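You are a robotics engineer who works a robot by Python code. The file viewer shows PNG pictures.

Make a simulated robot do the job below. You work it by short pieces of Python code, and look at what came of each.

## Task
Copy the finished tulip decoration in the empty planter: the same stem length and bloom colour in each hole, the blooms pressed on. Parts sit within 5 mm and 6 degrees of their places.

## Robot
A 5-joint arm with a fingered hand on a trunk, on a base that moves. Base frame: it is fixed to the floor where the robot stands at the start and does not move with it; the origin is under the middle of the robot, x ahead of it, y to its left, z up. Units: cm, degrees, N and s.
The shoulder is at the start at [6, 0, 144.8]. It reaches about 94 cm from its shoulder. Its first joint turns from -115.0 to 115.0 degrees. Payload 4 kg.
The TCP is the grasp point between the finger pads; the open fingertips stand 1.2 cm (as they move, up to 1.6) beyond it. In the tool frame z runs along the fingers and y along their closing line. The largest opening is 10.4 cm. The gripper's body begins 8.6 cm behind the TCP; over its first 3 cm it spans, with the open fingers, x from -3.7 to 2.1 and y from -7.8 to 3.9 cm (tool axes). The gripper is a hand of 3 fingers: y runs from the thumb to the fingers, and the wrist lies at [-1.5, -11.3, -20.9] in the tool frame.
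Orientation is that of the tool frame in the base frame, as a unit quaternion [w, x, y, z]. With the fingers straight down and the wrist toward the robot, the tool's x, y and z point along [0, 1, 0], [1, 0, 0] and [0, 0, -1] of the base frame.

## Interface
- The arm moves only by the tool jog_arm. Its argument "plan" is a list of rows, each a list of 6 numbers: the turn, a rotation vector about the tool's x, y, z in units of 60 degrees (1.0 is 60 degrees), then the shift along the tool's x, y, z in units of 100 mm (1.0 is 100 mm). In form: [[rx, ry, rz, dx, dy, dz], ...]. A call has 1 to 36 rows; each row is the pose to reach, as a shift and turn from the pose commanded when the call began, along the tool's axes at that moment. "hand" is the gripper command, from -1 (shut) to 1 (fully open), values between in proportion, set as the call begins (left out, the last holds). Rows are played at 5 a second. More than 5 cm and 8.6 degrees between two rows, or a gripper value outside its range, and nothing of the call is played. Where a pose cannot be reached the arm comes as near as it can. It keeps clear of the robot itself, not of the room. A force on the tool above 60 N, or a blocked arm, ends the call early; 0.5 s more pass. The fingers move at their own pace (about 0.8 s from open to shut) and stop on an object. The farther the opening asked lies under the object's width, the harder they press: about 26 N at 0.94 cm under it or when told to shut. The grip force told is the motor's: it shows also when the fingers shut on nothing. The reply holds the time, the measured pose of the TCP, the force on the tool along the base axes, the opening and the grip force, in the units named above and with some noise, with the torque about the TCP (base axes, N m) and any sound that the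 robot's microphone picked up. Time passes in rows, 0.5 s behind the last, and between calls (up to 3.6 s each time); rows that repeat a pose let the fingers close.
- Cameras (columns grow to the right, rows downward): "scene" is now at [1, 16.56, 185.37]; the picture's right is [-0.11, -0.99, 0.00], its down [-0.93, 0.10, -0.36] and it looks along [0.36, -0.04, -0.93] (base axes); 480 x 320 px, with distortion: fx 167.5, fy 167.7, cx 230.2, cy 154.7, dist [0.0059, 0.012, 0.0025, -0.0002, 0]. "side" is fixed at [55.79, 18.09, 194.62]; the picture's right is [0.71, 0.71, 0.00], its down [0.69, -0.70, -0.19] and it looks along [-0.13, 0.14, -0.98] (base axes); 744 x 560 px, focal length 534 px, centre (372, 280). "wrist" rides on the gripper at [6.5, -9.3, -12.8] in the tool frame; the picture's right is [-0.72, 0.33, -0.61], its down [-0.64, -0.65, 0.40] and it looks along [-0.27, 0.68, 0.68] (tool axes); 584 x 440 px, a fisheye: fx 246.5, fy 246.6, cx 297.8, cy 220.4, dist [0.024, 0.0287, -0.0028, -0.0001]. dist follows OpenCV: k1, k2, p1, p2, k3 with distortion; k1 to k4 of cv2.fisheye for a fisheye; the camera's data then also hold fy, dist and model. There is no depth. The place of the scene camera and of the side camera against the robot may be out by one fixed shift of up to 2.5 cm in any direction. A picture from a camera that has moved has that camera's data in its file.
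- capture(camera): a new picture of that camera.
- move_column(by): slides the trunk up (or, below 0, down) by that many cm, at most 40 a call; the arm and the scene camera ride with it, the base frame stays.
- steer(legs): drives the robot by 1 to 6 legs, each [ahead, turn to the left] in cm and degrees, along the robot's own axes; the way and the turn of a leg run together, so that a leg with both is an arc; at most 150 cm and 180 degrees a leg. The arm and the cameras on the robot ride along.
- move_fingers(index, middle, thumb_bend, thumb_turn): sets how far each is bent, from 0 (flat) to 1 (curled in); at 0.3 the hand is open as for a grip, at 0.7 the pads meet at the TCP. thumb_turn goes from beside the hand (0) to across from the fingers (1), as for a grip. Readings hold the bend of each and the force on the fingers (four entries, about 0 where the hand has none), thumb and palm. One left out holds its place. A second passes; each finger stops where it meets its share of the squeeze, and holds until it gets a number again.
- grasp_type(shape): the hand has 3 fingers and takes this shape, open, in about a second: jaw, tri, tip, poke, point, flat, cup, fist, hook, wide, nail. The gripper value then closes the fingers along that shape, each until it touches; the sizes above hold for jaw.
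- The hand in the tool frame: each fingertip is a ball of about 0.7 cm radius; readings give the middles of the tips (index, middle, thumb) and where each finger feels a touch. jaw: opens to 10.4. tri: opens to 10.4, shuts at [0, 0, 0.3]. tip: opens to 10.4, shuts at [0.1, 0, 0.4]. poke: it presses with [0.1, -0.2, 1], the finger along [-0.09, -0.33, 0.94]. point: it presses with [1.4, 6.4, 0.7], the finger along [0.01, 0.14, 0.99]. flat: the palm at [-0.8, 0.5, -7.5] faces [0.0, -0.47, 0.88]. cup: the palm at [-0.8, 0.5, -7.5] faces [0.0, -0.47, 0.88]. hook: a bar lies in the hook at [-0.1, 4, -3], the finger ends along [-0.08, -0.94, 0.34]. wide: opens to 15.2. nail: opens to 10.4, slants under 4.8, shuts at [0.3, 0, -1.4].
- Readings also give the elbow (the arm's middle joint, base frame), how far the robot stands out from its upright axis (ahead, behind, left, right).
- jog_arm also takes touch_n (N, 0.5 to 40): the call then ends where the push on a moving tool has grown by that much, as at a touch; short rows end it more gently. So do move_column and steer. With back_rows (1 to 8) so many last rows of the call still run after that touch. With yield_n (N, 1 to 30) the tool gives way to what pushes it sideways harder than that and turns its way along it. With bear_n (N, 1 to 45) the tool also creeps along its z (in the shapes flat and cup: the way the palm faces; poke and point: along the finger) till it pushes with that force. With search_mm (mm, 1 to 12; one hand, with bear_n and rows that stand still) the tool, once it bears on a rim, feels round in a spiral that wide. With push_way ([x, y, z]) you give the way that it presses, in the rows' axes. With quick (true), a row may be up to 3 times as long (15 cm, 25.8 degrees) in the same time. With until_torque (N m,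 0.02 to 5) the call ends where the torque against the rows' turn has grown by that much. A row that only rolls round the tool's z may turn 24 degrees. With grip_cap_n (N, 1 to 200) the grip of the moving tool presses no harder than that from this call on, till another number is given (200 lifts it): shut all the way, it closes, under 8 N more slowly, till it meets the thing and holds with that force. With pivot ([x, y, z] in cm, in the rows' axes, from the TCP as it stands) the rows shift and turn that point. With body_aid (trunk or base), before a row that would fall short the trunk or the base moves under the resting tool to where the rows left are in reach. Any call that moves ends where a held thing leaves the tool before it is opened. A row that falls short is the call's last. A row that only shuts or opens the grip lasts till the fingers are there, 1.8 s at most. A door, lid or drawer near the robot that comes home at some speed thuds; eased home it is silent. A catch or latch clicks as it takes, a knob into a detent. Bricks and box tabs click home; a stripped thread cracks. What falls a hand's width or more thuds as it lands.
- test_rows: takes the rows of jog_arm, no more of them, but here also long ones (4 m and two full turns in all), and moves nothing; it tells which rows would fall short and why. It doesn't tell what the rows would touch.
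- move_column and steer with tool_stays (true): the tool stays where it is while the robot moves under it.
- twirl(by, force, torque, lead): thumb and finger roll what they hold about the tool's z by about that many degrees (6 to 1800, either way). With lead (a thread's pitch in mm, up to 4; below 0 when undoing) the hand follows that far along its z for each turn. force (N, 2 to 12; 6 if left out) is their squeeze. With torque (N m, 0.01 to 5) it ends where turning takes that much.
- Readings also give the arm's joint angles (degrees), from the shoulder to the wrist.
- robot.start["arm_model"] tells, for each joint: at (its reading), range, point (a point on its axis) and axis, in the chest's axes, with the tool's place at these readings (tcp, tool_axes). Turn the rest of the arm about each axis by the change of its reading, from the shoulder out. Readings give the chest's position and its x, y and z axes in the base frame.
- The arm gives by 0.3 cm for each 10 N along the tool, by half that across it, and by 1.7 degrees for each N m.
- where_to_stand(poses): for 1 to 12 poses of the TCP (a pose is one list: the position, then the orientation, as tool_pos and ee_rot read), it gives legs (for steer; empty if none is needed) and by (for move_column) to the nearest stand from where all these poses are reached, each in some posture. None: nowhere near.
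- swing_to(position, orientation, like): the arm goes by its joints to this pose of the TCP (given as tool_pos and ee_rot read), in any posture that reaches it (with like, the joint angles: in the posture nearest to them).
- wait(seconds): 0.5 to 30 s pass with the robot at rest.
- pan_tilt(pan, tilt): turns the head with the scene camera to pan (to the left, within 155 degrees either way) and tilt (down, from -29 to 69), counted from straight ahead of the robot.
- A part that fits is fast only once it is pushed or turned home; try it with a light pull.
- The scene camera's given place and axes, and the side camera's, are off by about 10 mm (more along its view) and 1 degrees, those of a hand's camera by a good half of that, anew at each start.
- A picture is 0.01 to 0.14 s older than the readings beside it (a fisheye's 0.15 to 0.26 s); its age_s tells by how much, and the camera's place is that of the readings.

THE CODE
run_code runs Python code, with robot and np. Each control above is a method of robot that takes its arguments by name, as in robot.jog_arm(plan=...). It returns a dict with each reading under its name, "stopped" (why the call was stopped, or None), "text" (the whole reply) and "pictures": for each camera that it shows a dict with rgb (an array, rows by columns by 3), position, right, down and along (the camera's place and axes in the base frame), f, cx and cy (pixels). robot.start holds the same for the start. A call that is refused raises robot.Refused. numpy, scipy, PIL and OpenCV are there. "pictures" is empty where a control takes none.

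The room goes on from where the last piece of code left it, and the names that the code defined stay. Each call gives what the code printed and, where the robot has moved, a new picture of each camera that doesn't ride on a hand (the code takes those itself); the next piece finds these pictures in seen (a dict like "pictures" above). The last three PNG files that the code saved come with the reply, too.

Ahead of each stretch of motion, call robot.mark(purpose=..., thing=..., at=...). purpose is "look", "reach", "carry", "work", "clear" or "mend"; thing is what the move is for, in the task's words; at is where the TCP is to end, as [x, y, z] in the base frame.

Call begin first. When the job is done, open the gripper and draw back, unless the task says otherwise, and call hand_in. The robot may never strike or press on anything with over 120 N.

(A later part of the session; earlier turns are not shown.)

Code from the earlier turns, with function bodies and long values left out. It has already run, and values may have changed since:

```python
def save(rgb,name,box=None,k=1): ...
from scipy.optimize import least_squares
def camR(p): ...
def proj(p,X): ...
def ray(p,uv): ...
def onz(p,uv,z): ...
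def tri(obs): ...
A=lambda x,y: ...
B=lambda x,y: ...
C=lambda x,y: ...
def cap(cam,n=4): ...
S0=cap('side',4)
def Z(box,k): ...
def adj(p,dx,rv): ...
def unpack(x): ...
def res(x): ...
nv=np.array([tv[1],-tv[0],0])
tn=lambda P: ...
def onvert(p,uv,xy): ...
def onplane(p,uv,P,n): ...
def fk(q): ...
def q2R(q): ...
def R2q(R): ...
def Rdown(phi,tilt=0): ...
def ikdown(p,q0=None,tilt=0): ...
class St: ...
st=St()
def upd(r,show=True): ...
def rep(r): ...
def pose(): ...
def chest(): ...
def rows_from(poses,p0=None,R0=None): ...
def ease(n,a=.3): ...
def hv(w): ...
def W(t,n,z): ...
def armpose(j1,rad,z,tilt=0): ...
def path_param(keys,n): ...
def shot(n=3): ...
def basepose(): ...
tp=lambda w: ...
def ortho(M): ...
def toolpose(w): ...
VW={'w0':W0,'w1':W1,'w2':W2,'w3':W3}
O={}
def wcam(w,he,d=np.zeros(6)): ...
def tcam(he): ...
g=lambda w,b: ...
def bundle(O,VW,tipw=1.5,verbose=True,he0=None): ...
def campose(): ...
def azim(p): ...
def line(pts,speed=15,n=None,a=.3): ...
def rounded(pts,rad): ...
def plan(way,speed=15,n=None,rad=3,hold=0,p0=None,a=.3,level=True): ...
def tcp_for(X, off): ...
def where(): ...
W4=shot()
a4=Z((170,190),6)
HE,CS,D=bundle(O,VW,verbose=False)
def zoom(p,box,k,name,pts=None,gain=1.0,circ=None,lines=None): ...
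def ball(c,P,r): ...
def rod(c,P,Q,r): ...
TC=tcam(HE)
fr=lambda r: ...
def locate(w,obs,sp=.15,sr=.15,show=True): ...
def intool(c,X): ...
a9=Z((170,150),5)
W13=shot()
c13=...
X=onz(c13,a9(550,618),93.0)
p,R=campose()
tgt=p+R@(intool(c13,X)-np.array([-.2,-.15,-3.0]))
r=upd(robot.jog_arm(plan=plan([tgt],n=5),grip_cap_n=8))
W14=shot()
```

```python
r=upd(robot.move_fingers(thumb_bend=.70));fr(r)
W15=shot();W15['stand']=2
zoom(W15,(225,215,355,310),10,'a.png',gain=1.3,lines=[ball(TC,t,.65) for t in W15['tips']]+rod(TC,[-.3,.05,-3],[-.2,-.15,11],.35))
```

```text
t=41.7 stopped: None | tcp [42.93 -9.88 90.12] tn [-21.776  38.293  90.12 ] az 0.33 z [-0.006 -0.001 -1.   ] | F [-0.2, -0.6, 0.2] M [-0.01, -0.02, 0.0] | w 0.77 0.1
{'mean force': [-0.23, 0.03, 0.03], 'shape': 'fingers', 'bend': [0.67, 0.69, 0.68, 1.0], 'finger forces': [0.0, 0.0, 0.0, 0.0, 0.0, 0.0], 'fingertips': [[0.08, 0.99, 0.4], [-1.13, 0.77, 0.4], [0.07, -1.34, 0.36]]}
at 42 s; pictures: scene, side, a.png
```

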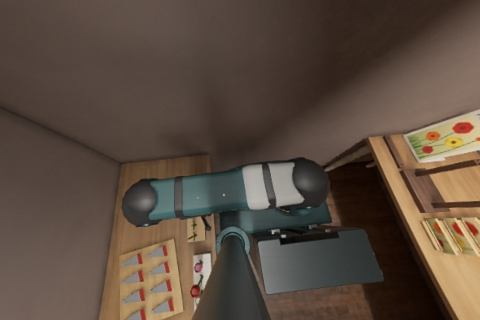

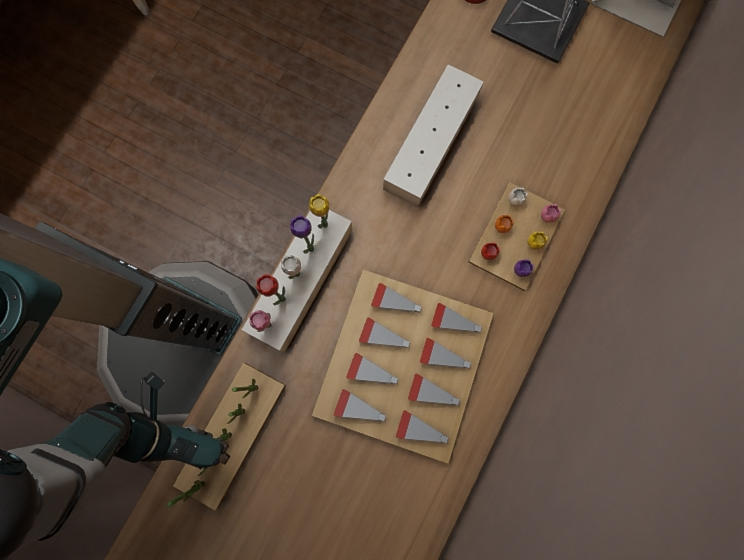

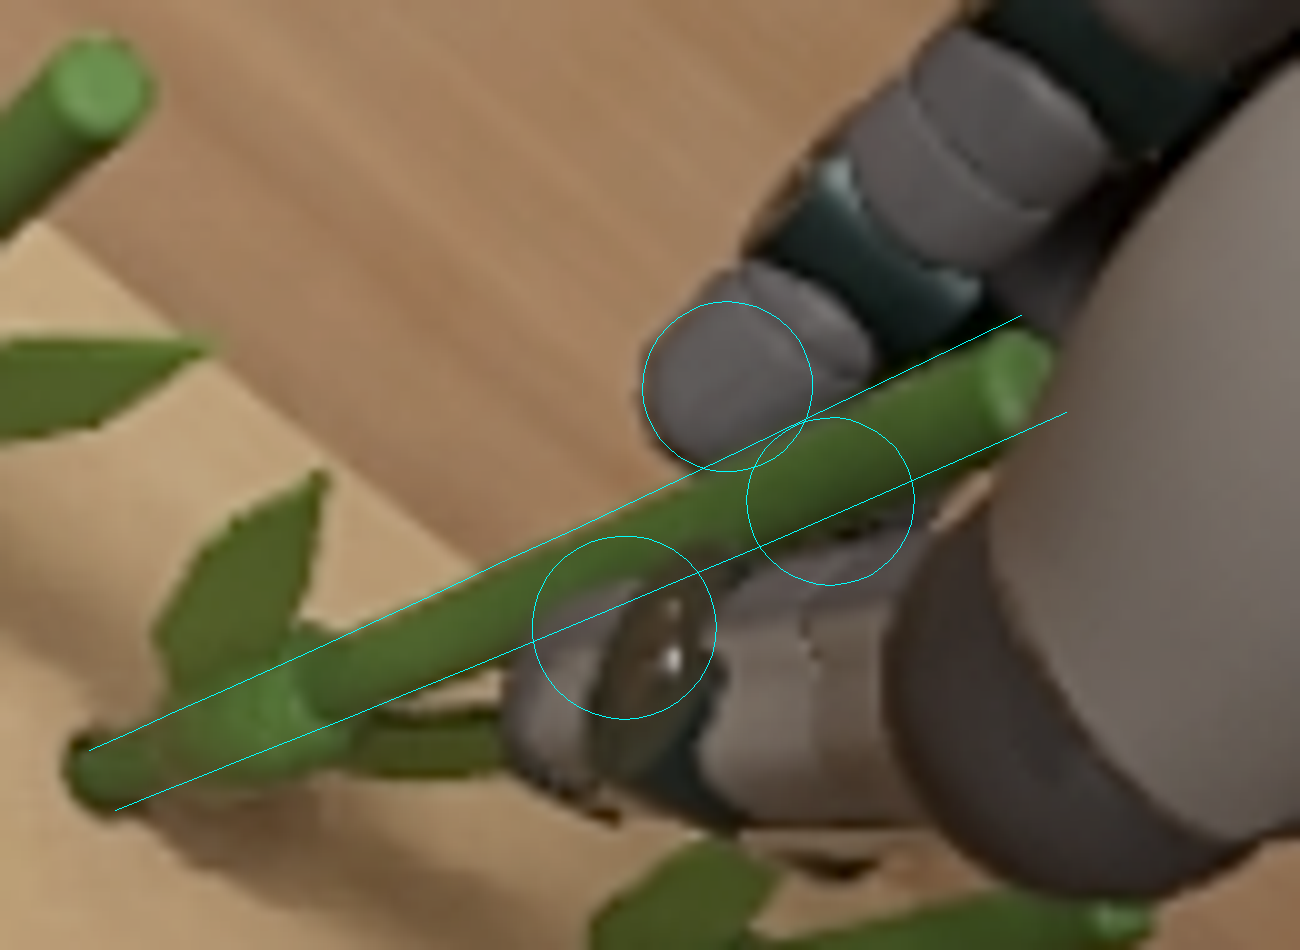

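```python
r=upd(robot.wait(seconds=.8));fr(r)
W15=shot();W15['stand']=2
zoom(W15,(225,215,355,310),10,'a.png',gain=1.3,lines=[ball(TC,t,.65) for t in W15['tips']]+rod(TC,[-.3,.05,-3],[-.2,-.15,11],.35))
```

```text
t=42.5 stopped: None | tcp [42.93 -9.88 90.12] tn [-21.776  38.293  90.12 ] az 0.33 z [-0.003 -0.    -1.   ] | F [0.7, -0.9, -0.1] M [0.0, 0.0, 0.0] | w 0.37 3.8
{'mean force': [0.05, 0.16, -0.08], 'shape': 'fingers', 'bend': [0.65, 0.68, 0.71, 1.0], 'finger forces': [2.4, 1.5, 0.1, 0.1, 2.9, 0.0], 'fingertips': [[0.11, 1.19, 0.41], [-1.12, 0.89, 0.48], [0.02, -0.63, 0.26]], 'touch': [[-0.29, 0.81, 0.38], [-0.56, 0.69, 0.36], [-0.18, -0.03, 0.28]]}
at 42 s; pictures: scene, side, a.png
```

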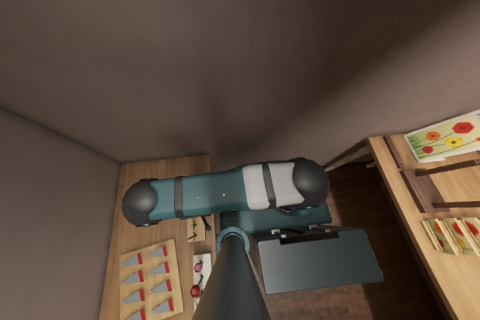

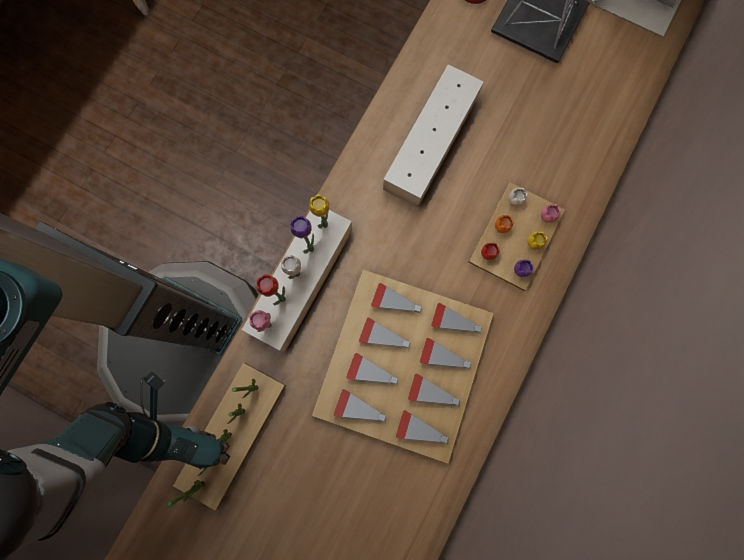

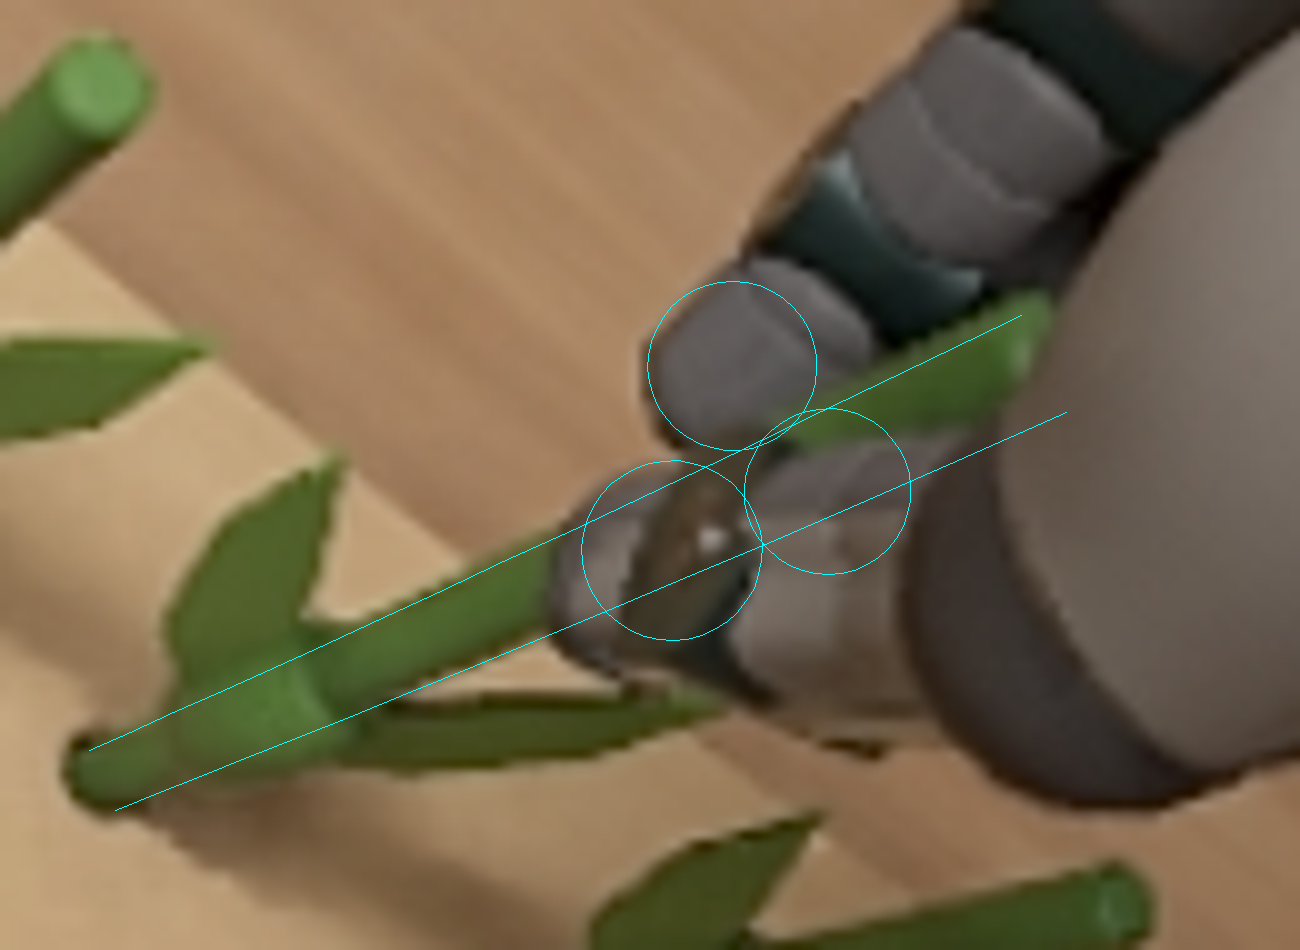

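```python
robot.mark(purpose='carry',thing='medium stem',at=[float(v) for v in W(68.3,45.4,92.5)])
r=upd(robot.jog_arm(plan=[[0,0,0,0,-.02,-.03],[0,0,0,0,-.04,-.08],[0,0,0,0,-.045,-.12]]+[[0,0,0,0,-.045,-.12]]*3));fr(r)
W16=shot();W16['stand']=2
zoom(W16,(215,215,355,320),9,'a.png',gain=1.3,lines=[ball(TC,t,.65) for t in W16['tips']]+rod(TC,[-.3,.35,-3],[-.3,.35,11],.35))
```

```text
t=43.8 stopped: None | tcp [ 42.34 -10.02  91.37] tn [-21.741  37.688  91.37 ] az 0.17 z [-0.003 -0.    -1.   ] | F [-0.2, 0.6, -0.3] M [0.01, -0.01, -0.02] | w 0.39 4.0
{'mean force': [-0.17, -0.14, 0.04], 'shape': 'fingers', 'bend': [0.66, 0.69, 0.7, 1.0], 'finger forces': [2.2, 2.5, 0.0, 0.0, 2.6, 0.0], 'fingertips': [[0.07, 1.06, 0.43], [-1.07, 0.84, 0.52], [0.01, -0.84, 0.37]], 'touch': [[-0.18, 0.75, 0.37], [-0.58, 0.63, 0.41], [-0.19, -0.22, 0.32]]}
at 44 s; pictures: scene, side, a.png
```

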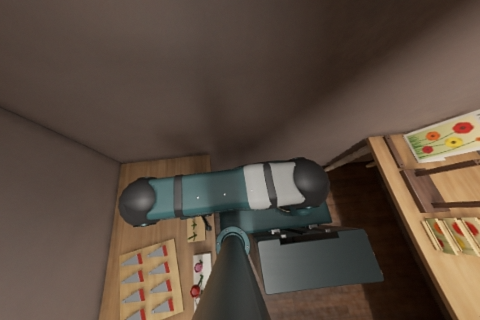

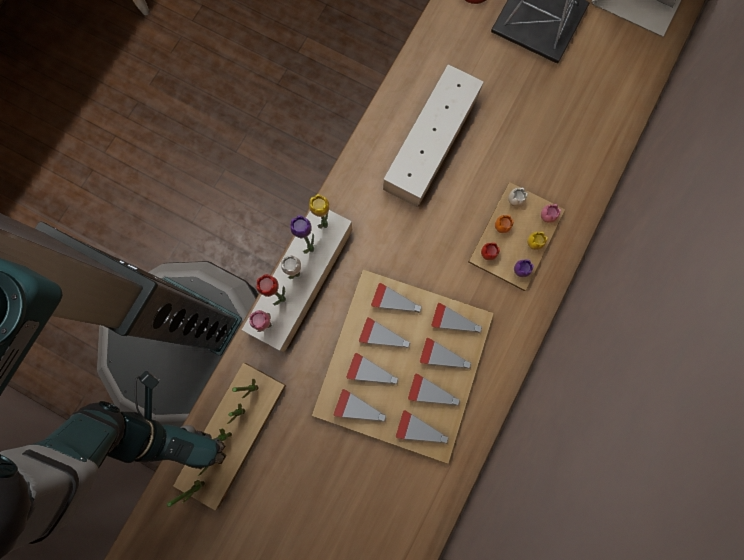

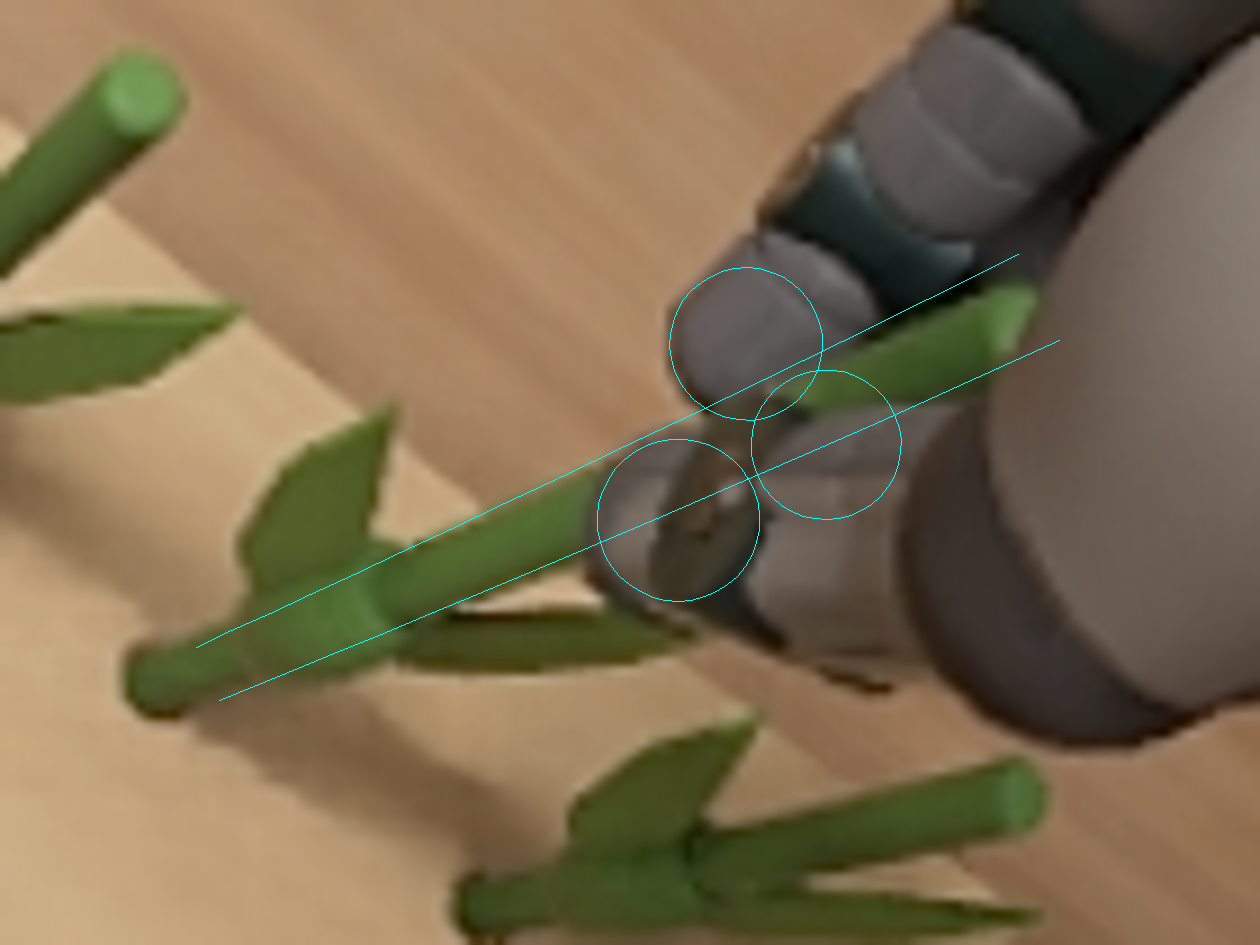

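```python
p,R=campose();q=tn(p)
r=upd(robot.jog_arm(plan=plan([p+W(0,0,5),W(q[0],45.3,101)],speed=12,rad=3)));fr(r)
where()
W17=shot();W17['stand']=2
zoom(W17,(190,215,355,350),8,'a.png',gain=1.3,lines=rod(TC,[-.33,.2,-3],[-.33,.2,13.5],.35))
S4=cap('side');zoom(S4,(180,410,300,510),9,'b.png',gain=1.3)
```

```text
t=45.9 stopped: None | tcp [ 49.69  -7.83 101.03] tn [-21.751  45.357 101.03 ] az 0.26 z [ 0.002 -0.001 -1.   ] | F [-0.8, 1.3, -0.2] M [0.01, -0.04, -0.02] | w 0.38 3.4
{'shape': 'fingers', 'bend': [0.66, 0.69, 0.71, 1.0], 'finger forces': [2.2, 2.3, 0.0, 0.1, 2.6, 0.0], 'fingertips': [[0.07, 1.06, 0.43], [-1.07, 0.84, 0.52], [0.01, -0.84, 0.37]], 'touch': [[-0.18, 0.78, 0.32], [-0.57, 0.6, 0.4], [-0.17, -0.21, 0.31]]}
cam tcp [-21.82   45.356 101.138] az 0.24 (ideal 0.10) tilt t,n [-0.026  0.09 ]
at 46 s; pictures: scene, side, a.png, b.png
```

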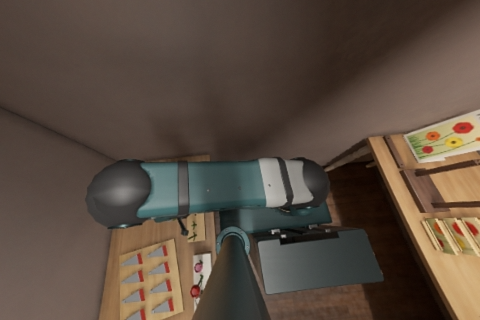

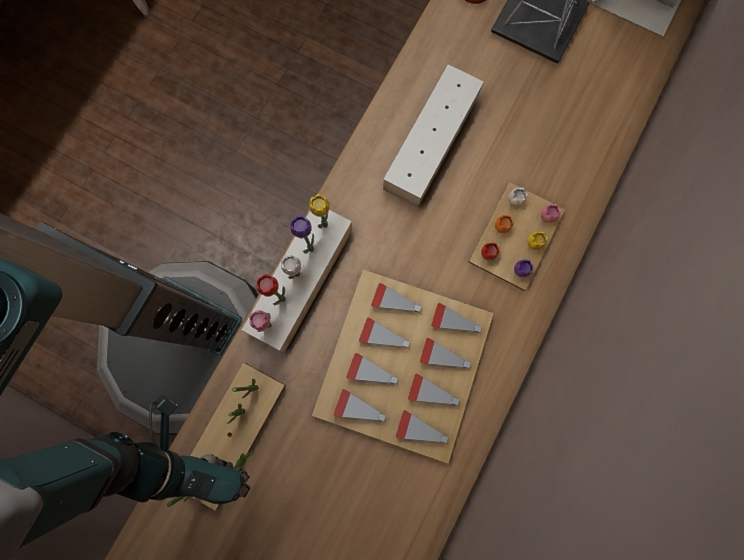

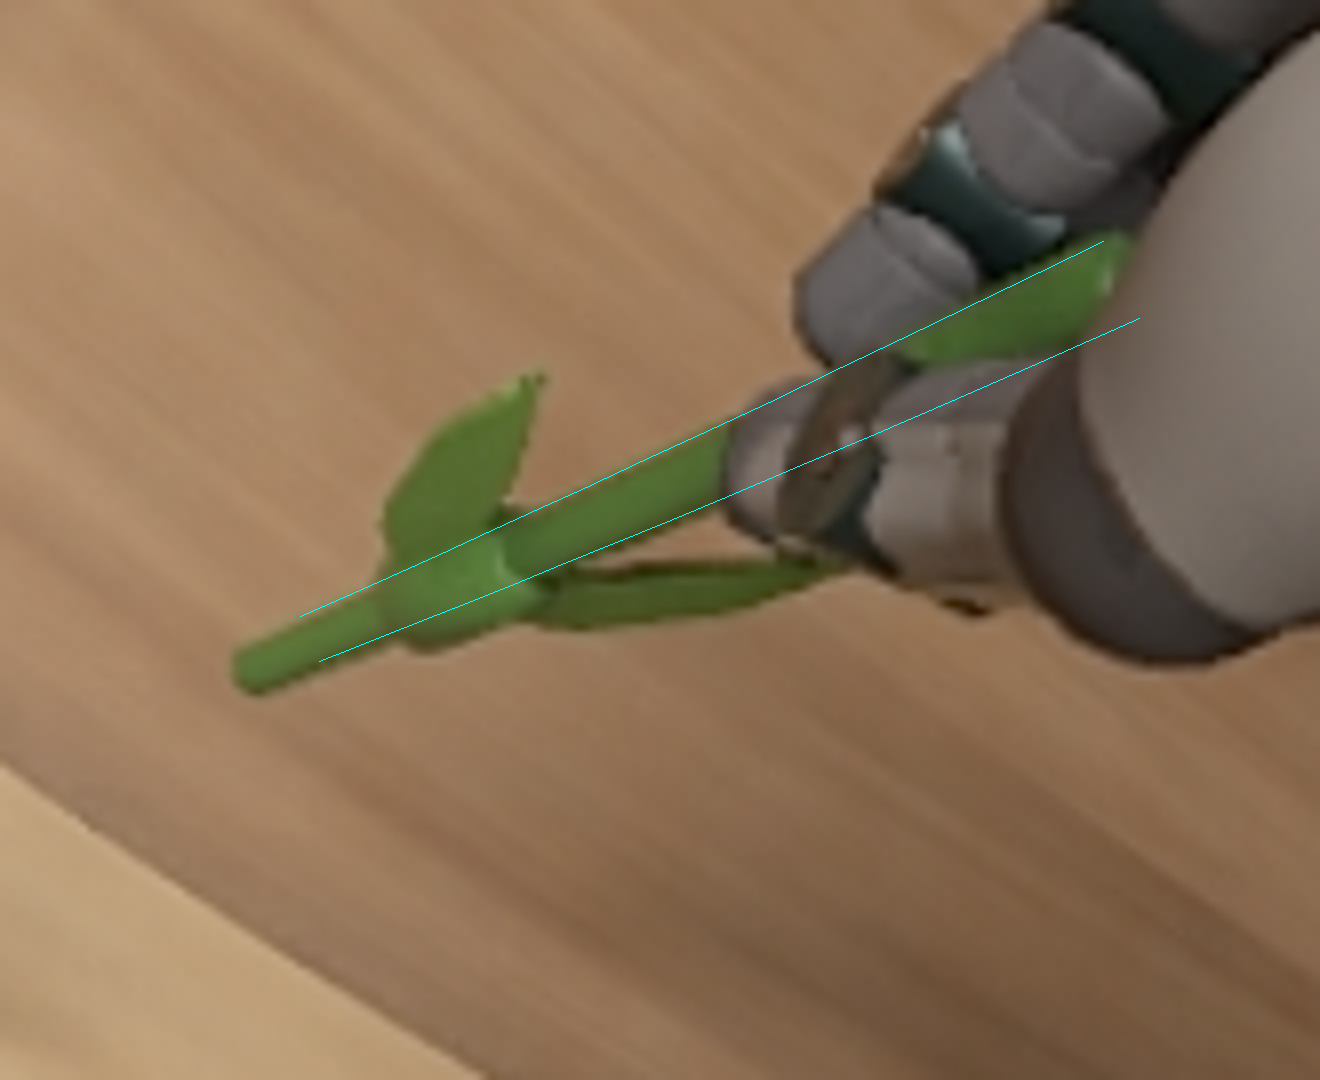

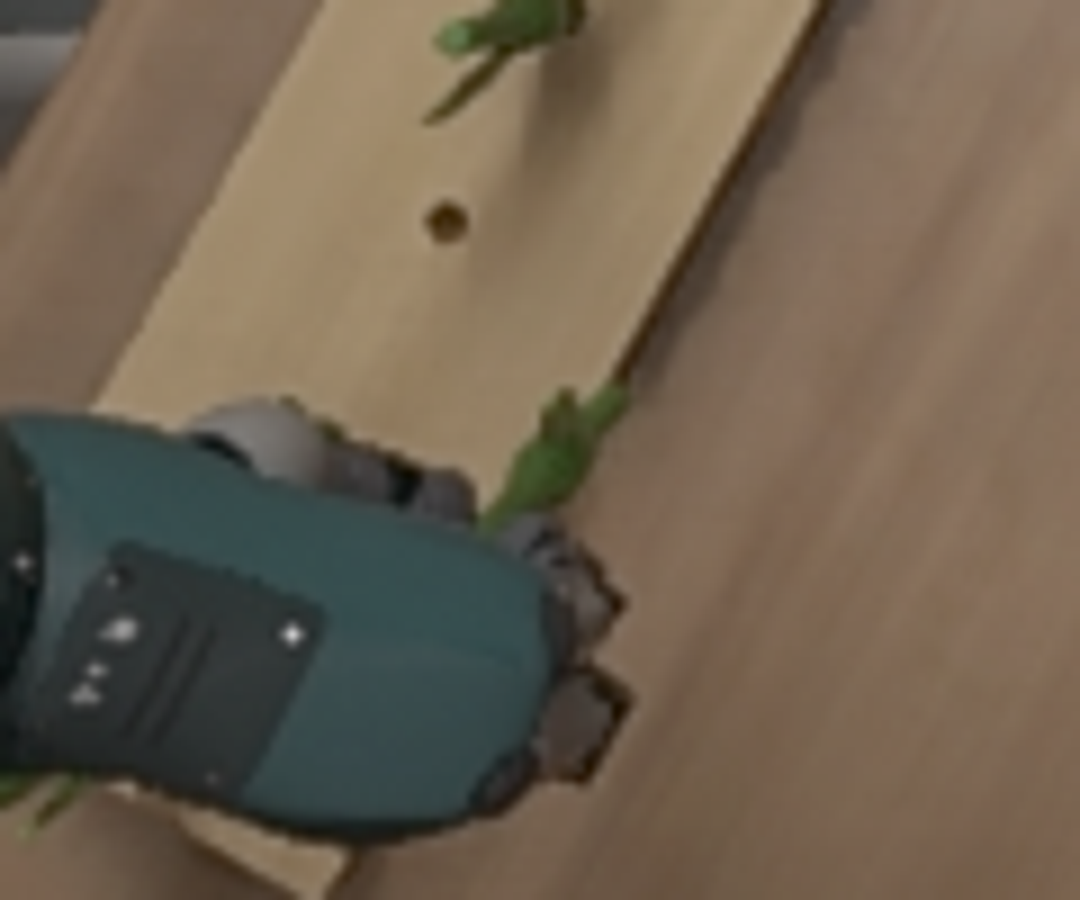

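```python
Sc=CS['s'];z17=Z((190,215),8);zs4=Z((180,410),9)
c17=wcam(W17,HE,np.r_[W(-.1,.12,-.1),0,0,0])
F,e=tri([(c17,z17(256,671)),(Sc,zs4(612,399))]);print(tn(F),e,intool(c17,F))
L1,e=tri([(c17,z17(546,370)),(Sc,zs4(566,392))]);print('leaf',intool(c17,L1),e)
# leaf tips in the rack, for the stem's template
for w,c,zz,uvs,b in [(W13,c13,a9,[(84,445),(254,585)],'b2'),(W13,c13,a9,[(297,635),(474,736)],'b3'),(W4,CS['w4'],a4,[(119,288),(326,458)],'b2'),(W4,CS['w4'],a4,[(388,501),(586,650)],'b3')]:
    print([tn(onplane(c,zz(*uv),D['s'+b[1]],nv))-np.r_[tn(D['s'+b[1]])[:2],0] for uv in uvs])
```

```text
[-21.712  44.743  87.688] [np.float64(0.07032059080941298), np.float64(0.07032059080941068)] [ 0.217 -0.753 13.348]
leaf [ 2.058 -0.224  2.83 ] [np.float64(0.2725328557178716), np.float64(0.27253285571787056)]
[array([ 2.109,  0.   , 87.316]), array([-2.051,  0.   , 87.26 ])]
[array([ 1.991,  0.   , 86.617]), array([-1.872, -0.   , 87.743])]
[array([ 2.053,  0.   , 87.335]), array([-2.116,  0.   , 87.253])]
[array([ 2.105,  0.   , 87.355]), array([-2.106,  0.   , 87.267])]
at 46 s; pictures: none, as the robot has not moved
```

```python
def drive_to(t,n=0.,maxh=2.):
    bt,bn,h=basepose();d=bt-t   # ahead is -t; heading h>0 points toward +n
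    want=np.degrees(np.arctan((n-bn)/d)) if abs(d)>25 else h
    # arc: chord direction h+turn/2; share between line and final heading
    turn=(2*(want-h)*.35+(0-h)*.65) if abs(d)>25 else 0.
    turn=float(np.clip(turn,-maxh,maxh))
    if abs(turn)<.25: turn=0.
    r=upd(robot.steer(legs=[[float(d),turn]]));print('leg',d,turn,'base',np.round(basepose(),2),r['robot x, y, heading']);return r
r=drive_to(72.6);fr(r)
where()
W18=shot();W18['stand']=3
zoom(W18,(120,190,360,400),6,'a.png',gain=1.0)
S5=cap('side');zoom(S5,(390,20,510,160),8,'b.png',gain=1.0)
```

```text
t=50.7 stopped: None | tcp [ 23.52  77.8  101.06] tn [ 67.787  44.843 101.06 ] az 0.49 z [ 0.004  0.002 -1.   ] | F [-0.7, 0.2, 0.0] M [0.0, 0.04, -0.01] | w 0.38 3.6
leg -89.99973250032232 0.0 base [72.04 -0.36  0.36] [-21.21, 69.07, -73.1]
{'shape': 'fingers', 'bend': [0.66, 0.69, 0.71, 1.0], 'finger forces': [2.2, 2.3, 0.0, 0.1, 2.6, 0.1], 'fingertips': [[0.07, 1.06, 0.43], [-1.07, 0.84, 0.52], [0.01, -0.84, 0.37]], 'touch': [[-0.19, 0.86, 0.32], [-0.63, 0.57, 0.42], [-0.19, -0.19, 0.3]]}
cam tcp [ 67.972  44.866 100.968] az 0.44 (ideal 0.55) tilt t,n [0.118 0.128]
at 51 s; pictures: scene, side, a.png, b.png
```

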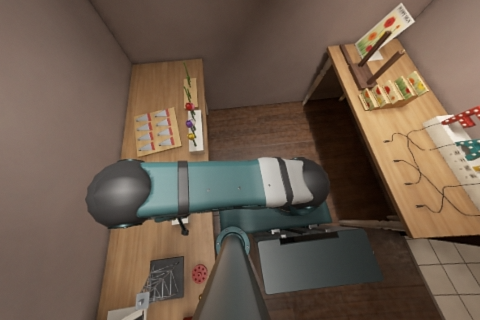

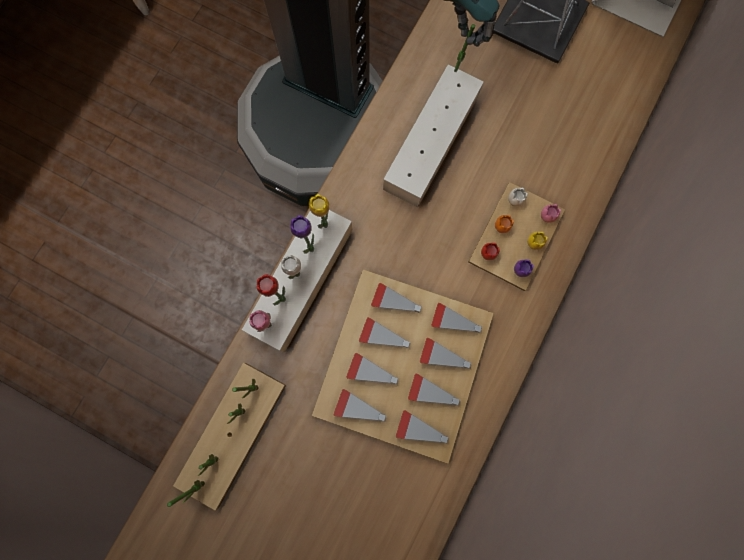

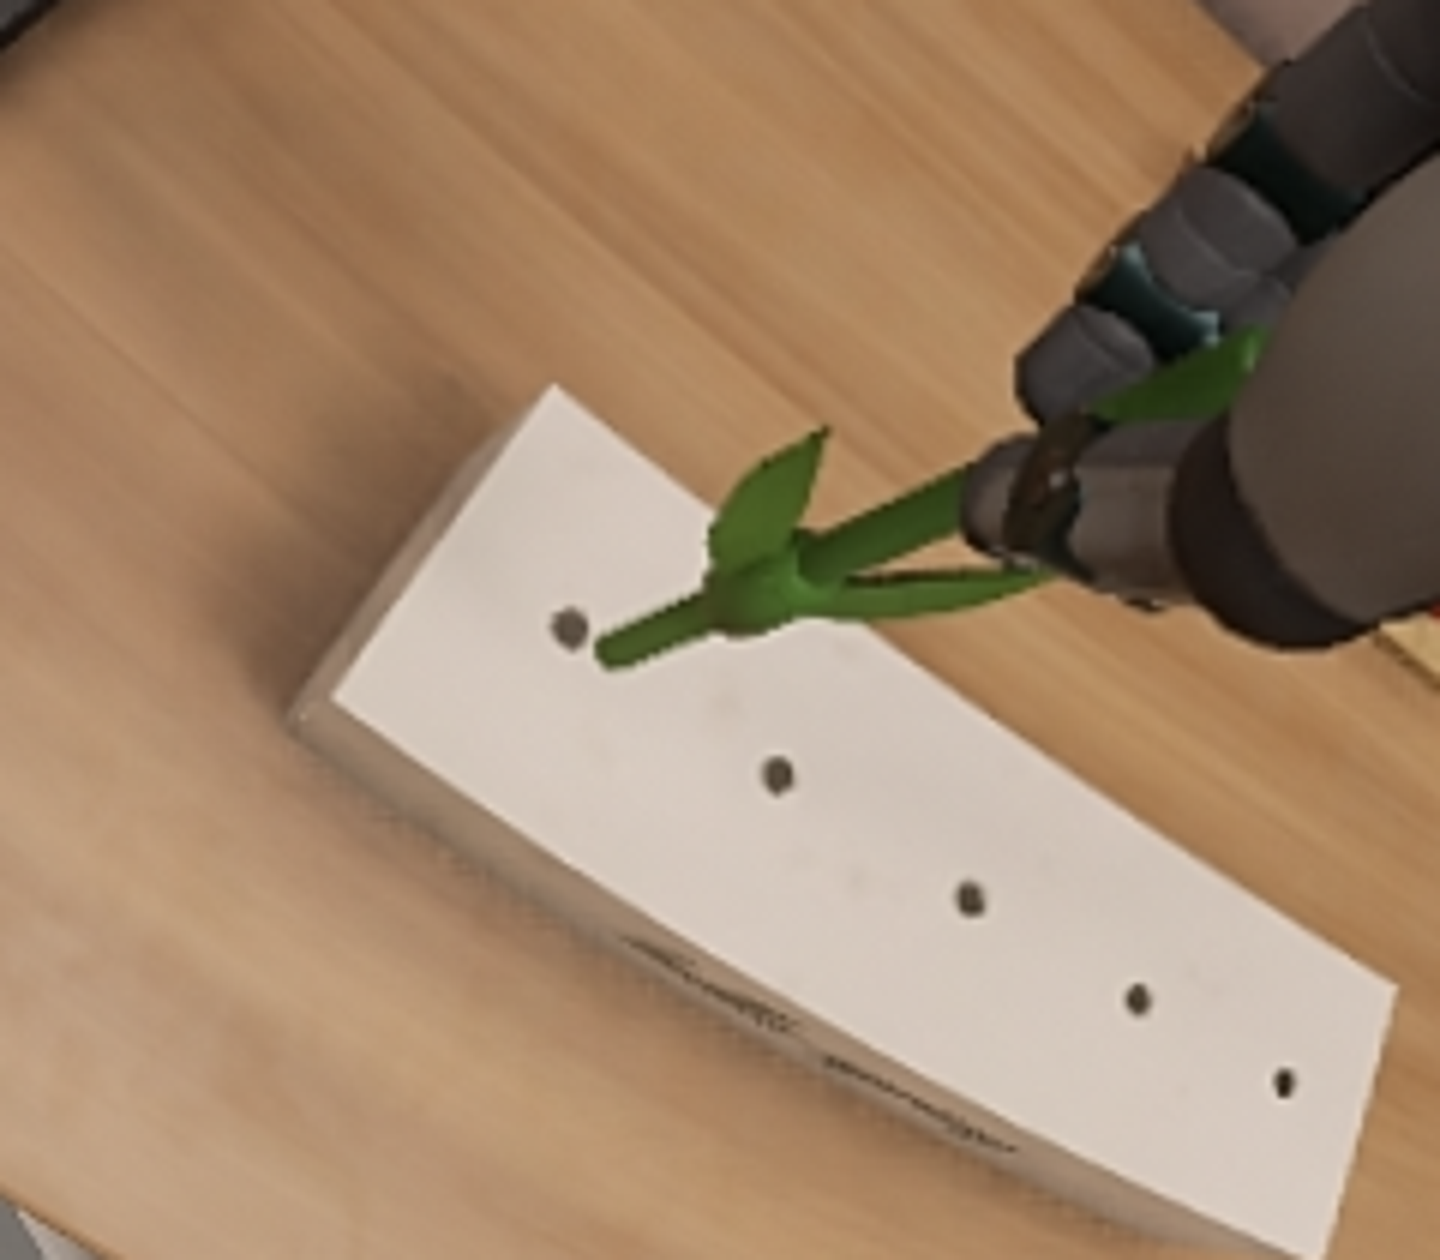

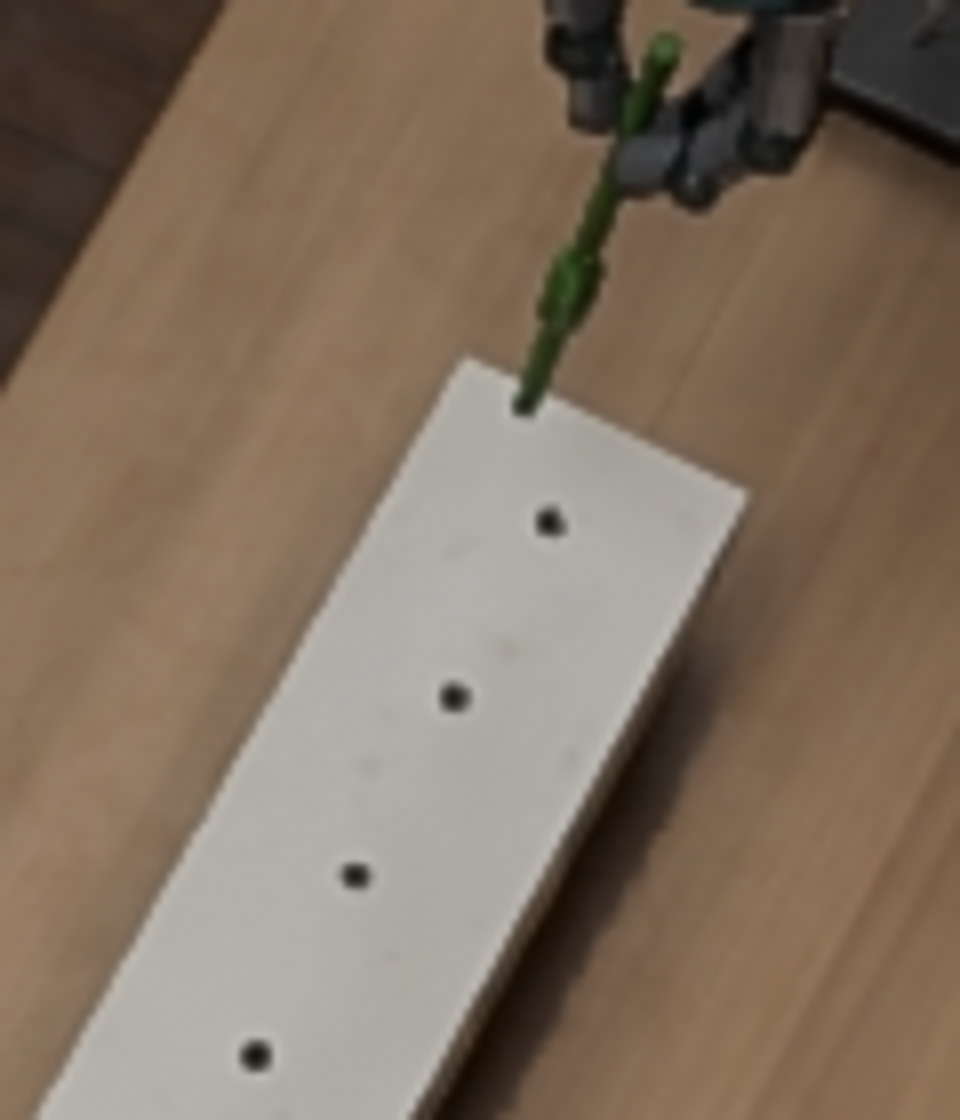

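```python
def darkblob(p,uv,rad=6):
    g=p['rgb'].astype(float).mean(2);u,v=np.array(uv,float)
    for _ in range(4):
        iu,iv=int(round(u)),int(round(v));yy,xx=np.mgrid[iv-rad:iv+rad+1,iu-rad:iu+rad+1];P=g[yy,xx]
        rr=np.hypot(xx-u,yy-v);bg=np.median(P[(rr>rad-1.3)&(rr<=rad)]);dk=P[rr<2].min()
        w=np.clip(((bg-P)/(bg-dk)-.15)/.55,0,1)*(rr<=rad-1)
        u,v=(w*xx).sum()/w.sum(),(w*yy).sum()/w.sum()
    return (u,v),2*np.sqrt(w.sum()/np.pi)
z18=Z((120,190),6);zs5=Z((390,20),8)
VW['w18']=W18
for k,uv in zip(['h5','h4','h3','h2','h1'],[(569,627),(778,775),(970,899),(1138,999),(1284,1082)]):
    b,dia=darkblob(W18,z18(*uv),5);O[k]['w18']=b
    bs,ds=darkblob(S0,O[k]['s'],5);print(k,np.array(b)-z18(*uv),dia,np.array(bs)-O[k]['s'],ds);O[k]['s']=bs
O['pFL']['w18']=z18(331,697);O['pBL']['w18']=z18(554,381);O['pBR']['w18']=z18(1398,988)
HE,CS,D=bundle(O,VW,verbose=False);TC=tcam(HE);Sc=CS['s']
for k in ['h1','h2','h3','h4','h5','pFL','pBL','pBR','s1','s2','s4','s5']: print(k,tn(D[k]),{c:tuple(float(a) for a in np.round(proj(CS[c],D[k])[0]-uv,1)) for c,uv in O[k].items()})
c18=CS['w18']
F,e=tri([(c18,z18(614,652)),(Sc,zs5(525,404))]);print('foot',tn(F),e,intool(c18,F))
T=onplane(Sc,zs5(665,46),c18['T'][0]+[0,0,3.0],np.array([0,0,1.]));print('top',intool(c18,T))
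print('hole in tool',intool(c18,D['h5']))
```

```text
h5 [0.153 0.23 ] 6.513448385648803 [0.028 0.067] 3.315344728619668
h4 [-0.037  0.008] 5.709864755593963 [0.013 0.095] 3.4525628527812504
h3 [0.022 0.077] 5.2706519411862915 [0.122 0.003] 3.316772916796437
h2 [-0.012  0.102] 4.584725875635517 [0.028 0.028] 3.7779290865883084
h1 [0.027 0.151] 3.9629748695603078 [0.052 0.078] 3.7585908806694555
cost 68.07384892925182 n 317 he [ 0.259 -0.998 -0.39 ] [-0.177 -0.157 -0.038] sig [0.08  0.11  0.109] [0.087 0.057 0.18 ] side [-0.385  0.632 -1.717] [-0.452 -0.7   -0.137]
tips res [array([-0.1, -0.8]), array([-0.2, -0.3]), array([ 1.9, -0.3]), array([-1.2,  0.4]), array([-0.7,  0.3])]
stand 1 [-0.001  0.043] 0.43379231479157987
stand 2 [-0.145  0.165] 0.032839321144332544
stand 3 [-0.191 -0.104] 0.15455801672173086
h1 [44.093 45.577 82.922] {'w0': (0.1, 0.2), 's': (0.0, -0.4), 'w18': (0.1, 0.0)}
h2 [50.05  45.629 82.919] {'w0': (-0.1, -0.0), 's': (0.2, -0.1), 'w18': (0.2, 0.1)}
h3 [56.037 45.609 82.932] {'w0': (0.1, 0.2), 's': (0.1, -0.1), 'w18': (-0.0, 0.1)}
h4 [62.047 45.623 82.927] {'w0': (0.1, 0.1), 's': (0.0, -0.1), 'w18': (0.0, 0.0)}
h5 [68.02  45.614 82.928] {'w0': (0.3, 0.2), 's': (-0.1, -0.2), 'w18': (-0.1, 0.0)}
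pFL [71.499 41.188 82.934] {'w0': (0.1, 0.0), 's': (-0.2, 0.2), 'w18': (-0.1, -0.1)}
pBL [71.483 50.235 82.935] {'w0': (-0.2, -0.1), 's': (0.1, 0.2), 'w18': (0.0, -0.0)}
pBR [40.512 50.137 82.934] {'w0': (0.1, -0.0), 's': (-0.0, -0.2), 'w1': (0.0, -0.0), 'w2': (-0.0, 0.5), 'w18': (0.1, -0.2)}
s1 [-11.216  38.331  96.995] {'w2': (0.1, -0.1), 'w3': (0.1, 0.1), 's': (-0.1, -0.3)}
s2 [-16.649  38.343  88.97 ] {'w2': (0.1, 0.0), 'w3': (0.3, 0.1), 's': (0.0, 0.1), 'w4': (-0.2, -0.1)}
s4 [-27.439  38.338  89.018] {'w2': (0.0, -0.2), 'w3': (0.0, 0.2), 's': (0.0, -0.1)}
s5 [-32.891  38.356  96.946] {'w2': (0.0, -0.1), 'w3': (0.0, 0.1), 's': (0.1, -0.1)}
foot [68.013 44.055 87.646] [np.float64(0.0279462741394941), np.float64(0.02794627413950589)] [ 0.096 -0.747 13.333]
top [-0.481  0.316 -3.   ]
hole in tool [ 0.079  0.802 18.054]
at 51 s; pictures: none, as the robot has not moved
```

```python
def plumb(X,off,u):
    """tool pose with tool point off at X and tool direction u straight down, as the 5 joints allow"""
    cp,Rc=chest();q0=np.array(st.r['joint angles'],float);idx=[0,1,3,5,6];u=np.array(u,float)/np.linalg.norm(u)
    def f(x):
        q=q0.copy();q[idx]=x;p,R=fk(q);p=cp+Rc@p;R=Rc@R
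        return np.r_[p+R@off-X,30*(R@u)[:2]]
    o=least_squares(f,q0[idx]);q=q0.copy();q[idx]=o.x;R=Rc@fk(q)[1]
    return np.array(X)-R@off,R
def plan_held(way,off,u,speed=10,n=None,rad=2,hold=0,a=.3,turn_by=.8,T0=None):
    """way: places (reported frame) for the tool point off; the tool turns so that u is plumb by the share turn_by of the way"""
    p0,R0=campose() if T0 is None else T0;off=np.array(off,float);u=np.array(u,float)/np.linalg.norm(u)
    X0=p0+R0@off;P=line(rounded([X0]+list(way),rad),speed,n,a);u0=R0.T@np.array([0,0,-1.]);poses=[]
    for i,X in enumerate(P):
        k=min(1,(i+1)/len(P)/turn_by);k=k*k*(3-2*k)
        poses.append(plumb(X,off,u0+(u-u0)*k))
    poses+=[poses[-1]]*hold
    return rows_from(poses,p0,R0)
def rep_of(c,X):   # place X of the fitted frame, in the robot's reported frame at the picture's moment
    p,R=toolpose(c['raw'] if 'raw' in c else c);return p+R@intool(c,X)
_wcam=wcam
def wcam(w,he,d=np.zeros(6)):
    q=_wcam(w,he,d);q['raw']=w;return q
c18['raw']=W18
foot=np.array([.096,-.747,13.333]);u=foot-np.array([-.48,.316,-3.])
H=rep_of(c18,D['h5'])
rows=plan_held([H+[0,0,1.0]],foot,u,n=5,hold=1);print(np.round(rows,3))
r=upd(robot.jog_arm(plan=rows));fr(r)
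W19=shot();W19['stand']=3
zoom(W19,(185,260,285,345),12,'a.png',gain=1.0)
S6=cap('side');zoom(S6,(430,40,490,120),14,'b.png',gain=1.0)
```

```text
[[-0.009 -0.005 -0.009  0.008  0.001  0.033]
 [-0.03  -0.017 -0.029  0.025  0.013  0.131]
 [-0.051 -0.029 -0.048  0.041  0.028  0.238]
 [-0.061 -0.034 -0.056  0.048  0.055  0.337]
 [-0.061 -0.034 -0.056  0.047  0.069  0.371]
 [-0.061 -0.034 -0.056  0.047  0.069  0.371]]
t=51.9 stopped: None | tcp [24.09 78.65 97.36] tn [68.438 45.633 97.36 ] az 4.02 z [ 0.074 -0.012 -0.997] | F [-0.1, -0.7, 0.1] M [0.01, -0.01, -0.01] | w 0.38 3.4
{'shape': 'fingers', 'bend': [0.66, 0.69, 0.71, 1.0], 'finger forces': [2.1, 2.3, 0.0, 0.0, 2.6, 0.0], 'fingertips': [[0.07, 1.06, 0.43], [-1.07, 0.84, 0.52], [0.01, -0.84, 0.37]], 'touch': [[-0.19, 0.78, 0.27], [-0.58, 0.62, 0.43], [-0.21, -0.15, 0.34]]}
at 52 s; pictures: scene, side, a.png, b.png
```

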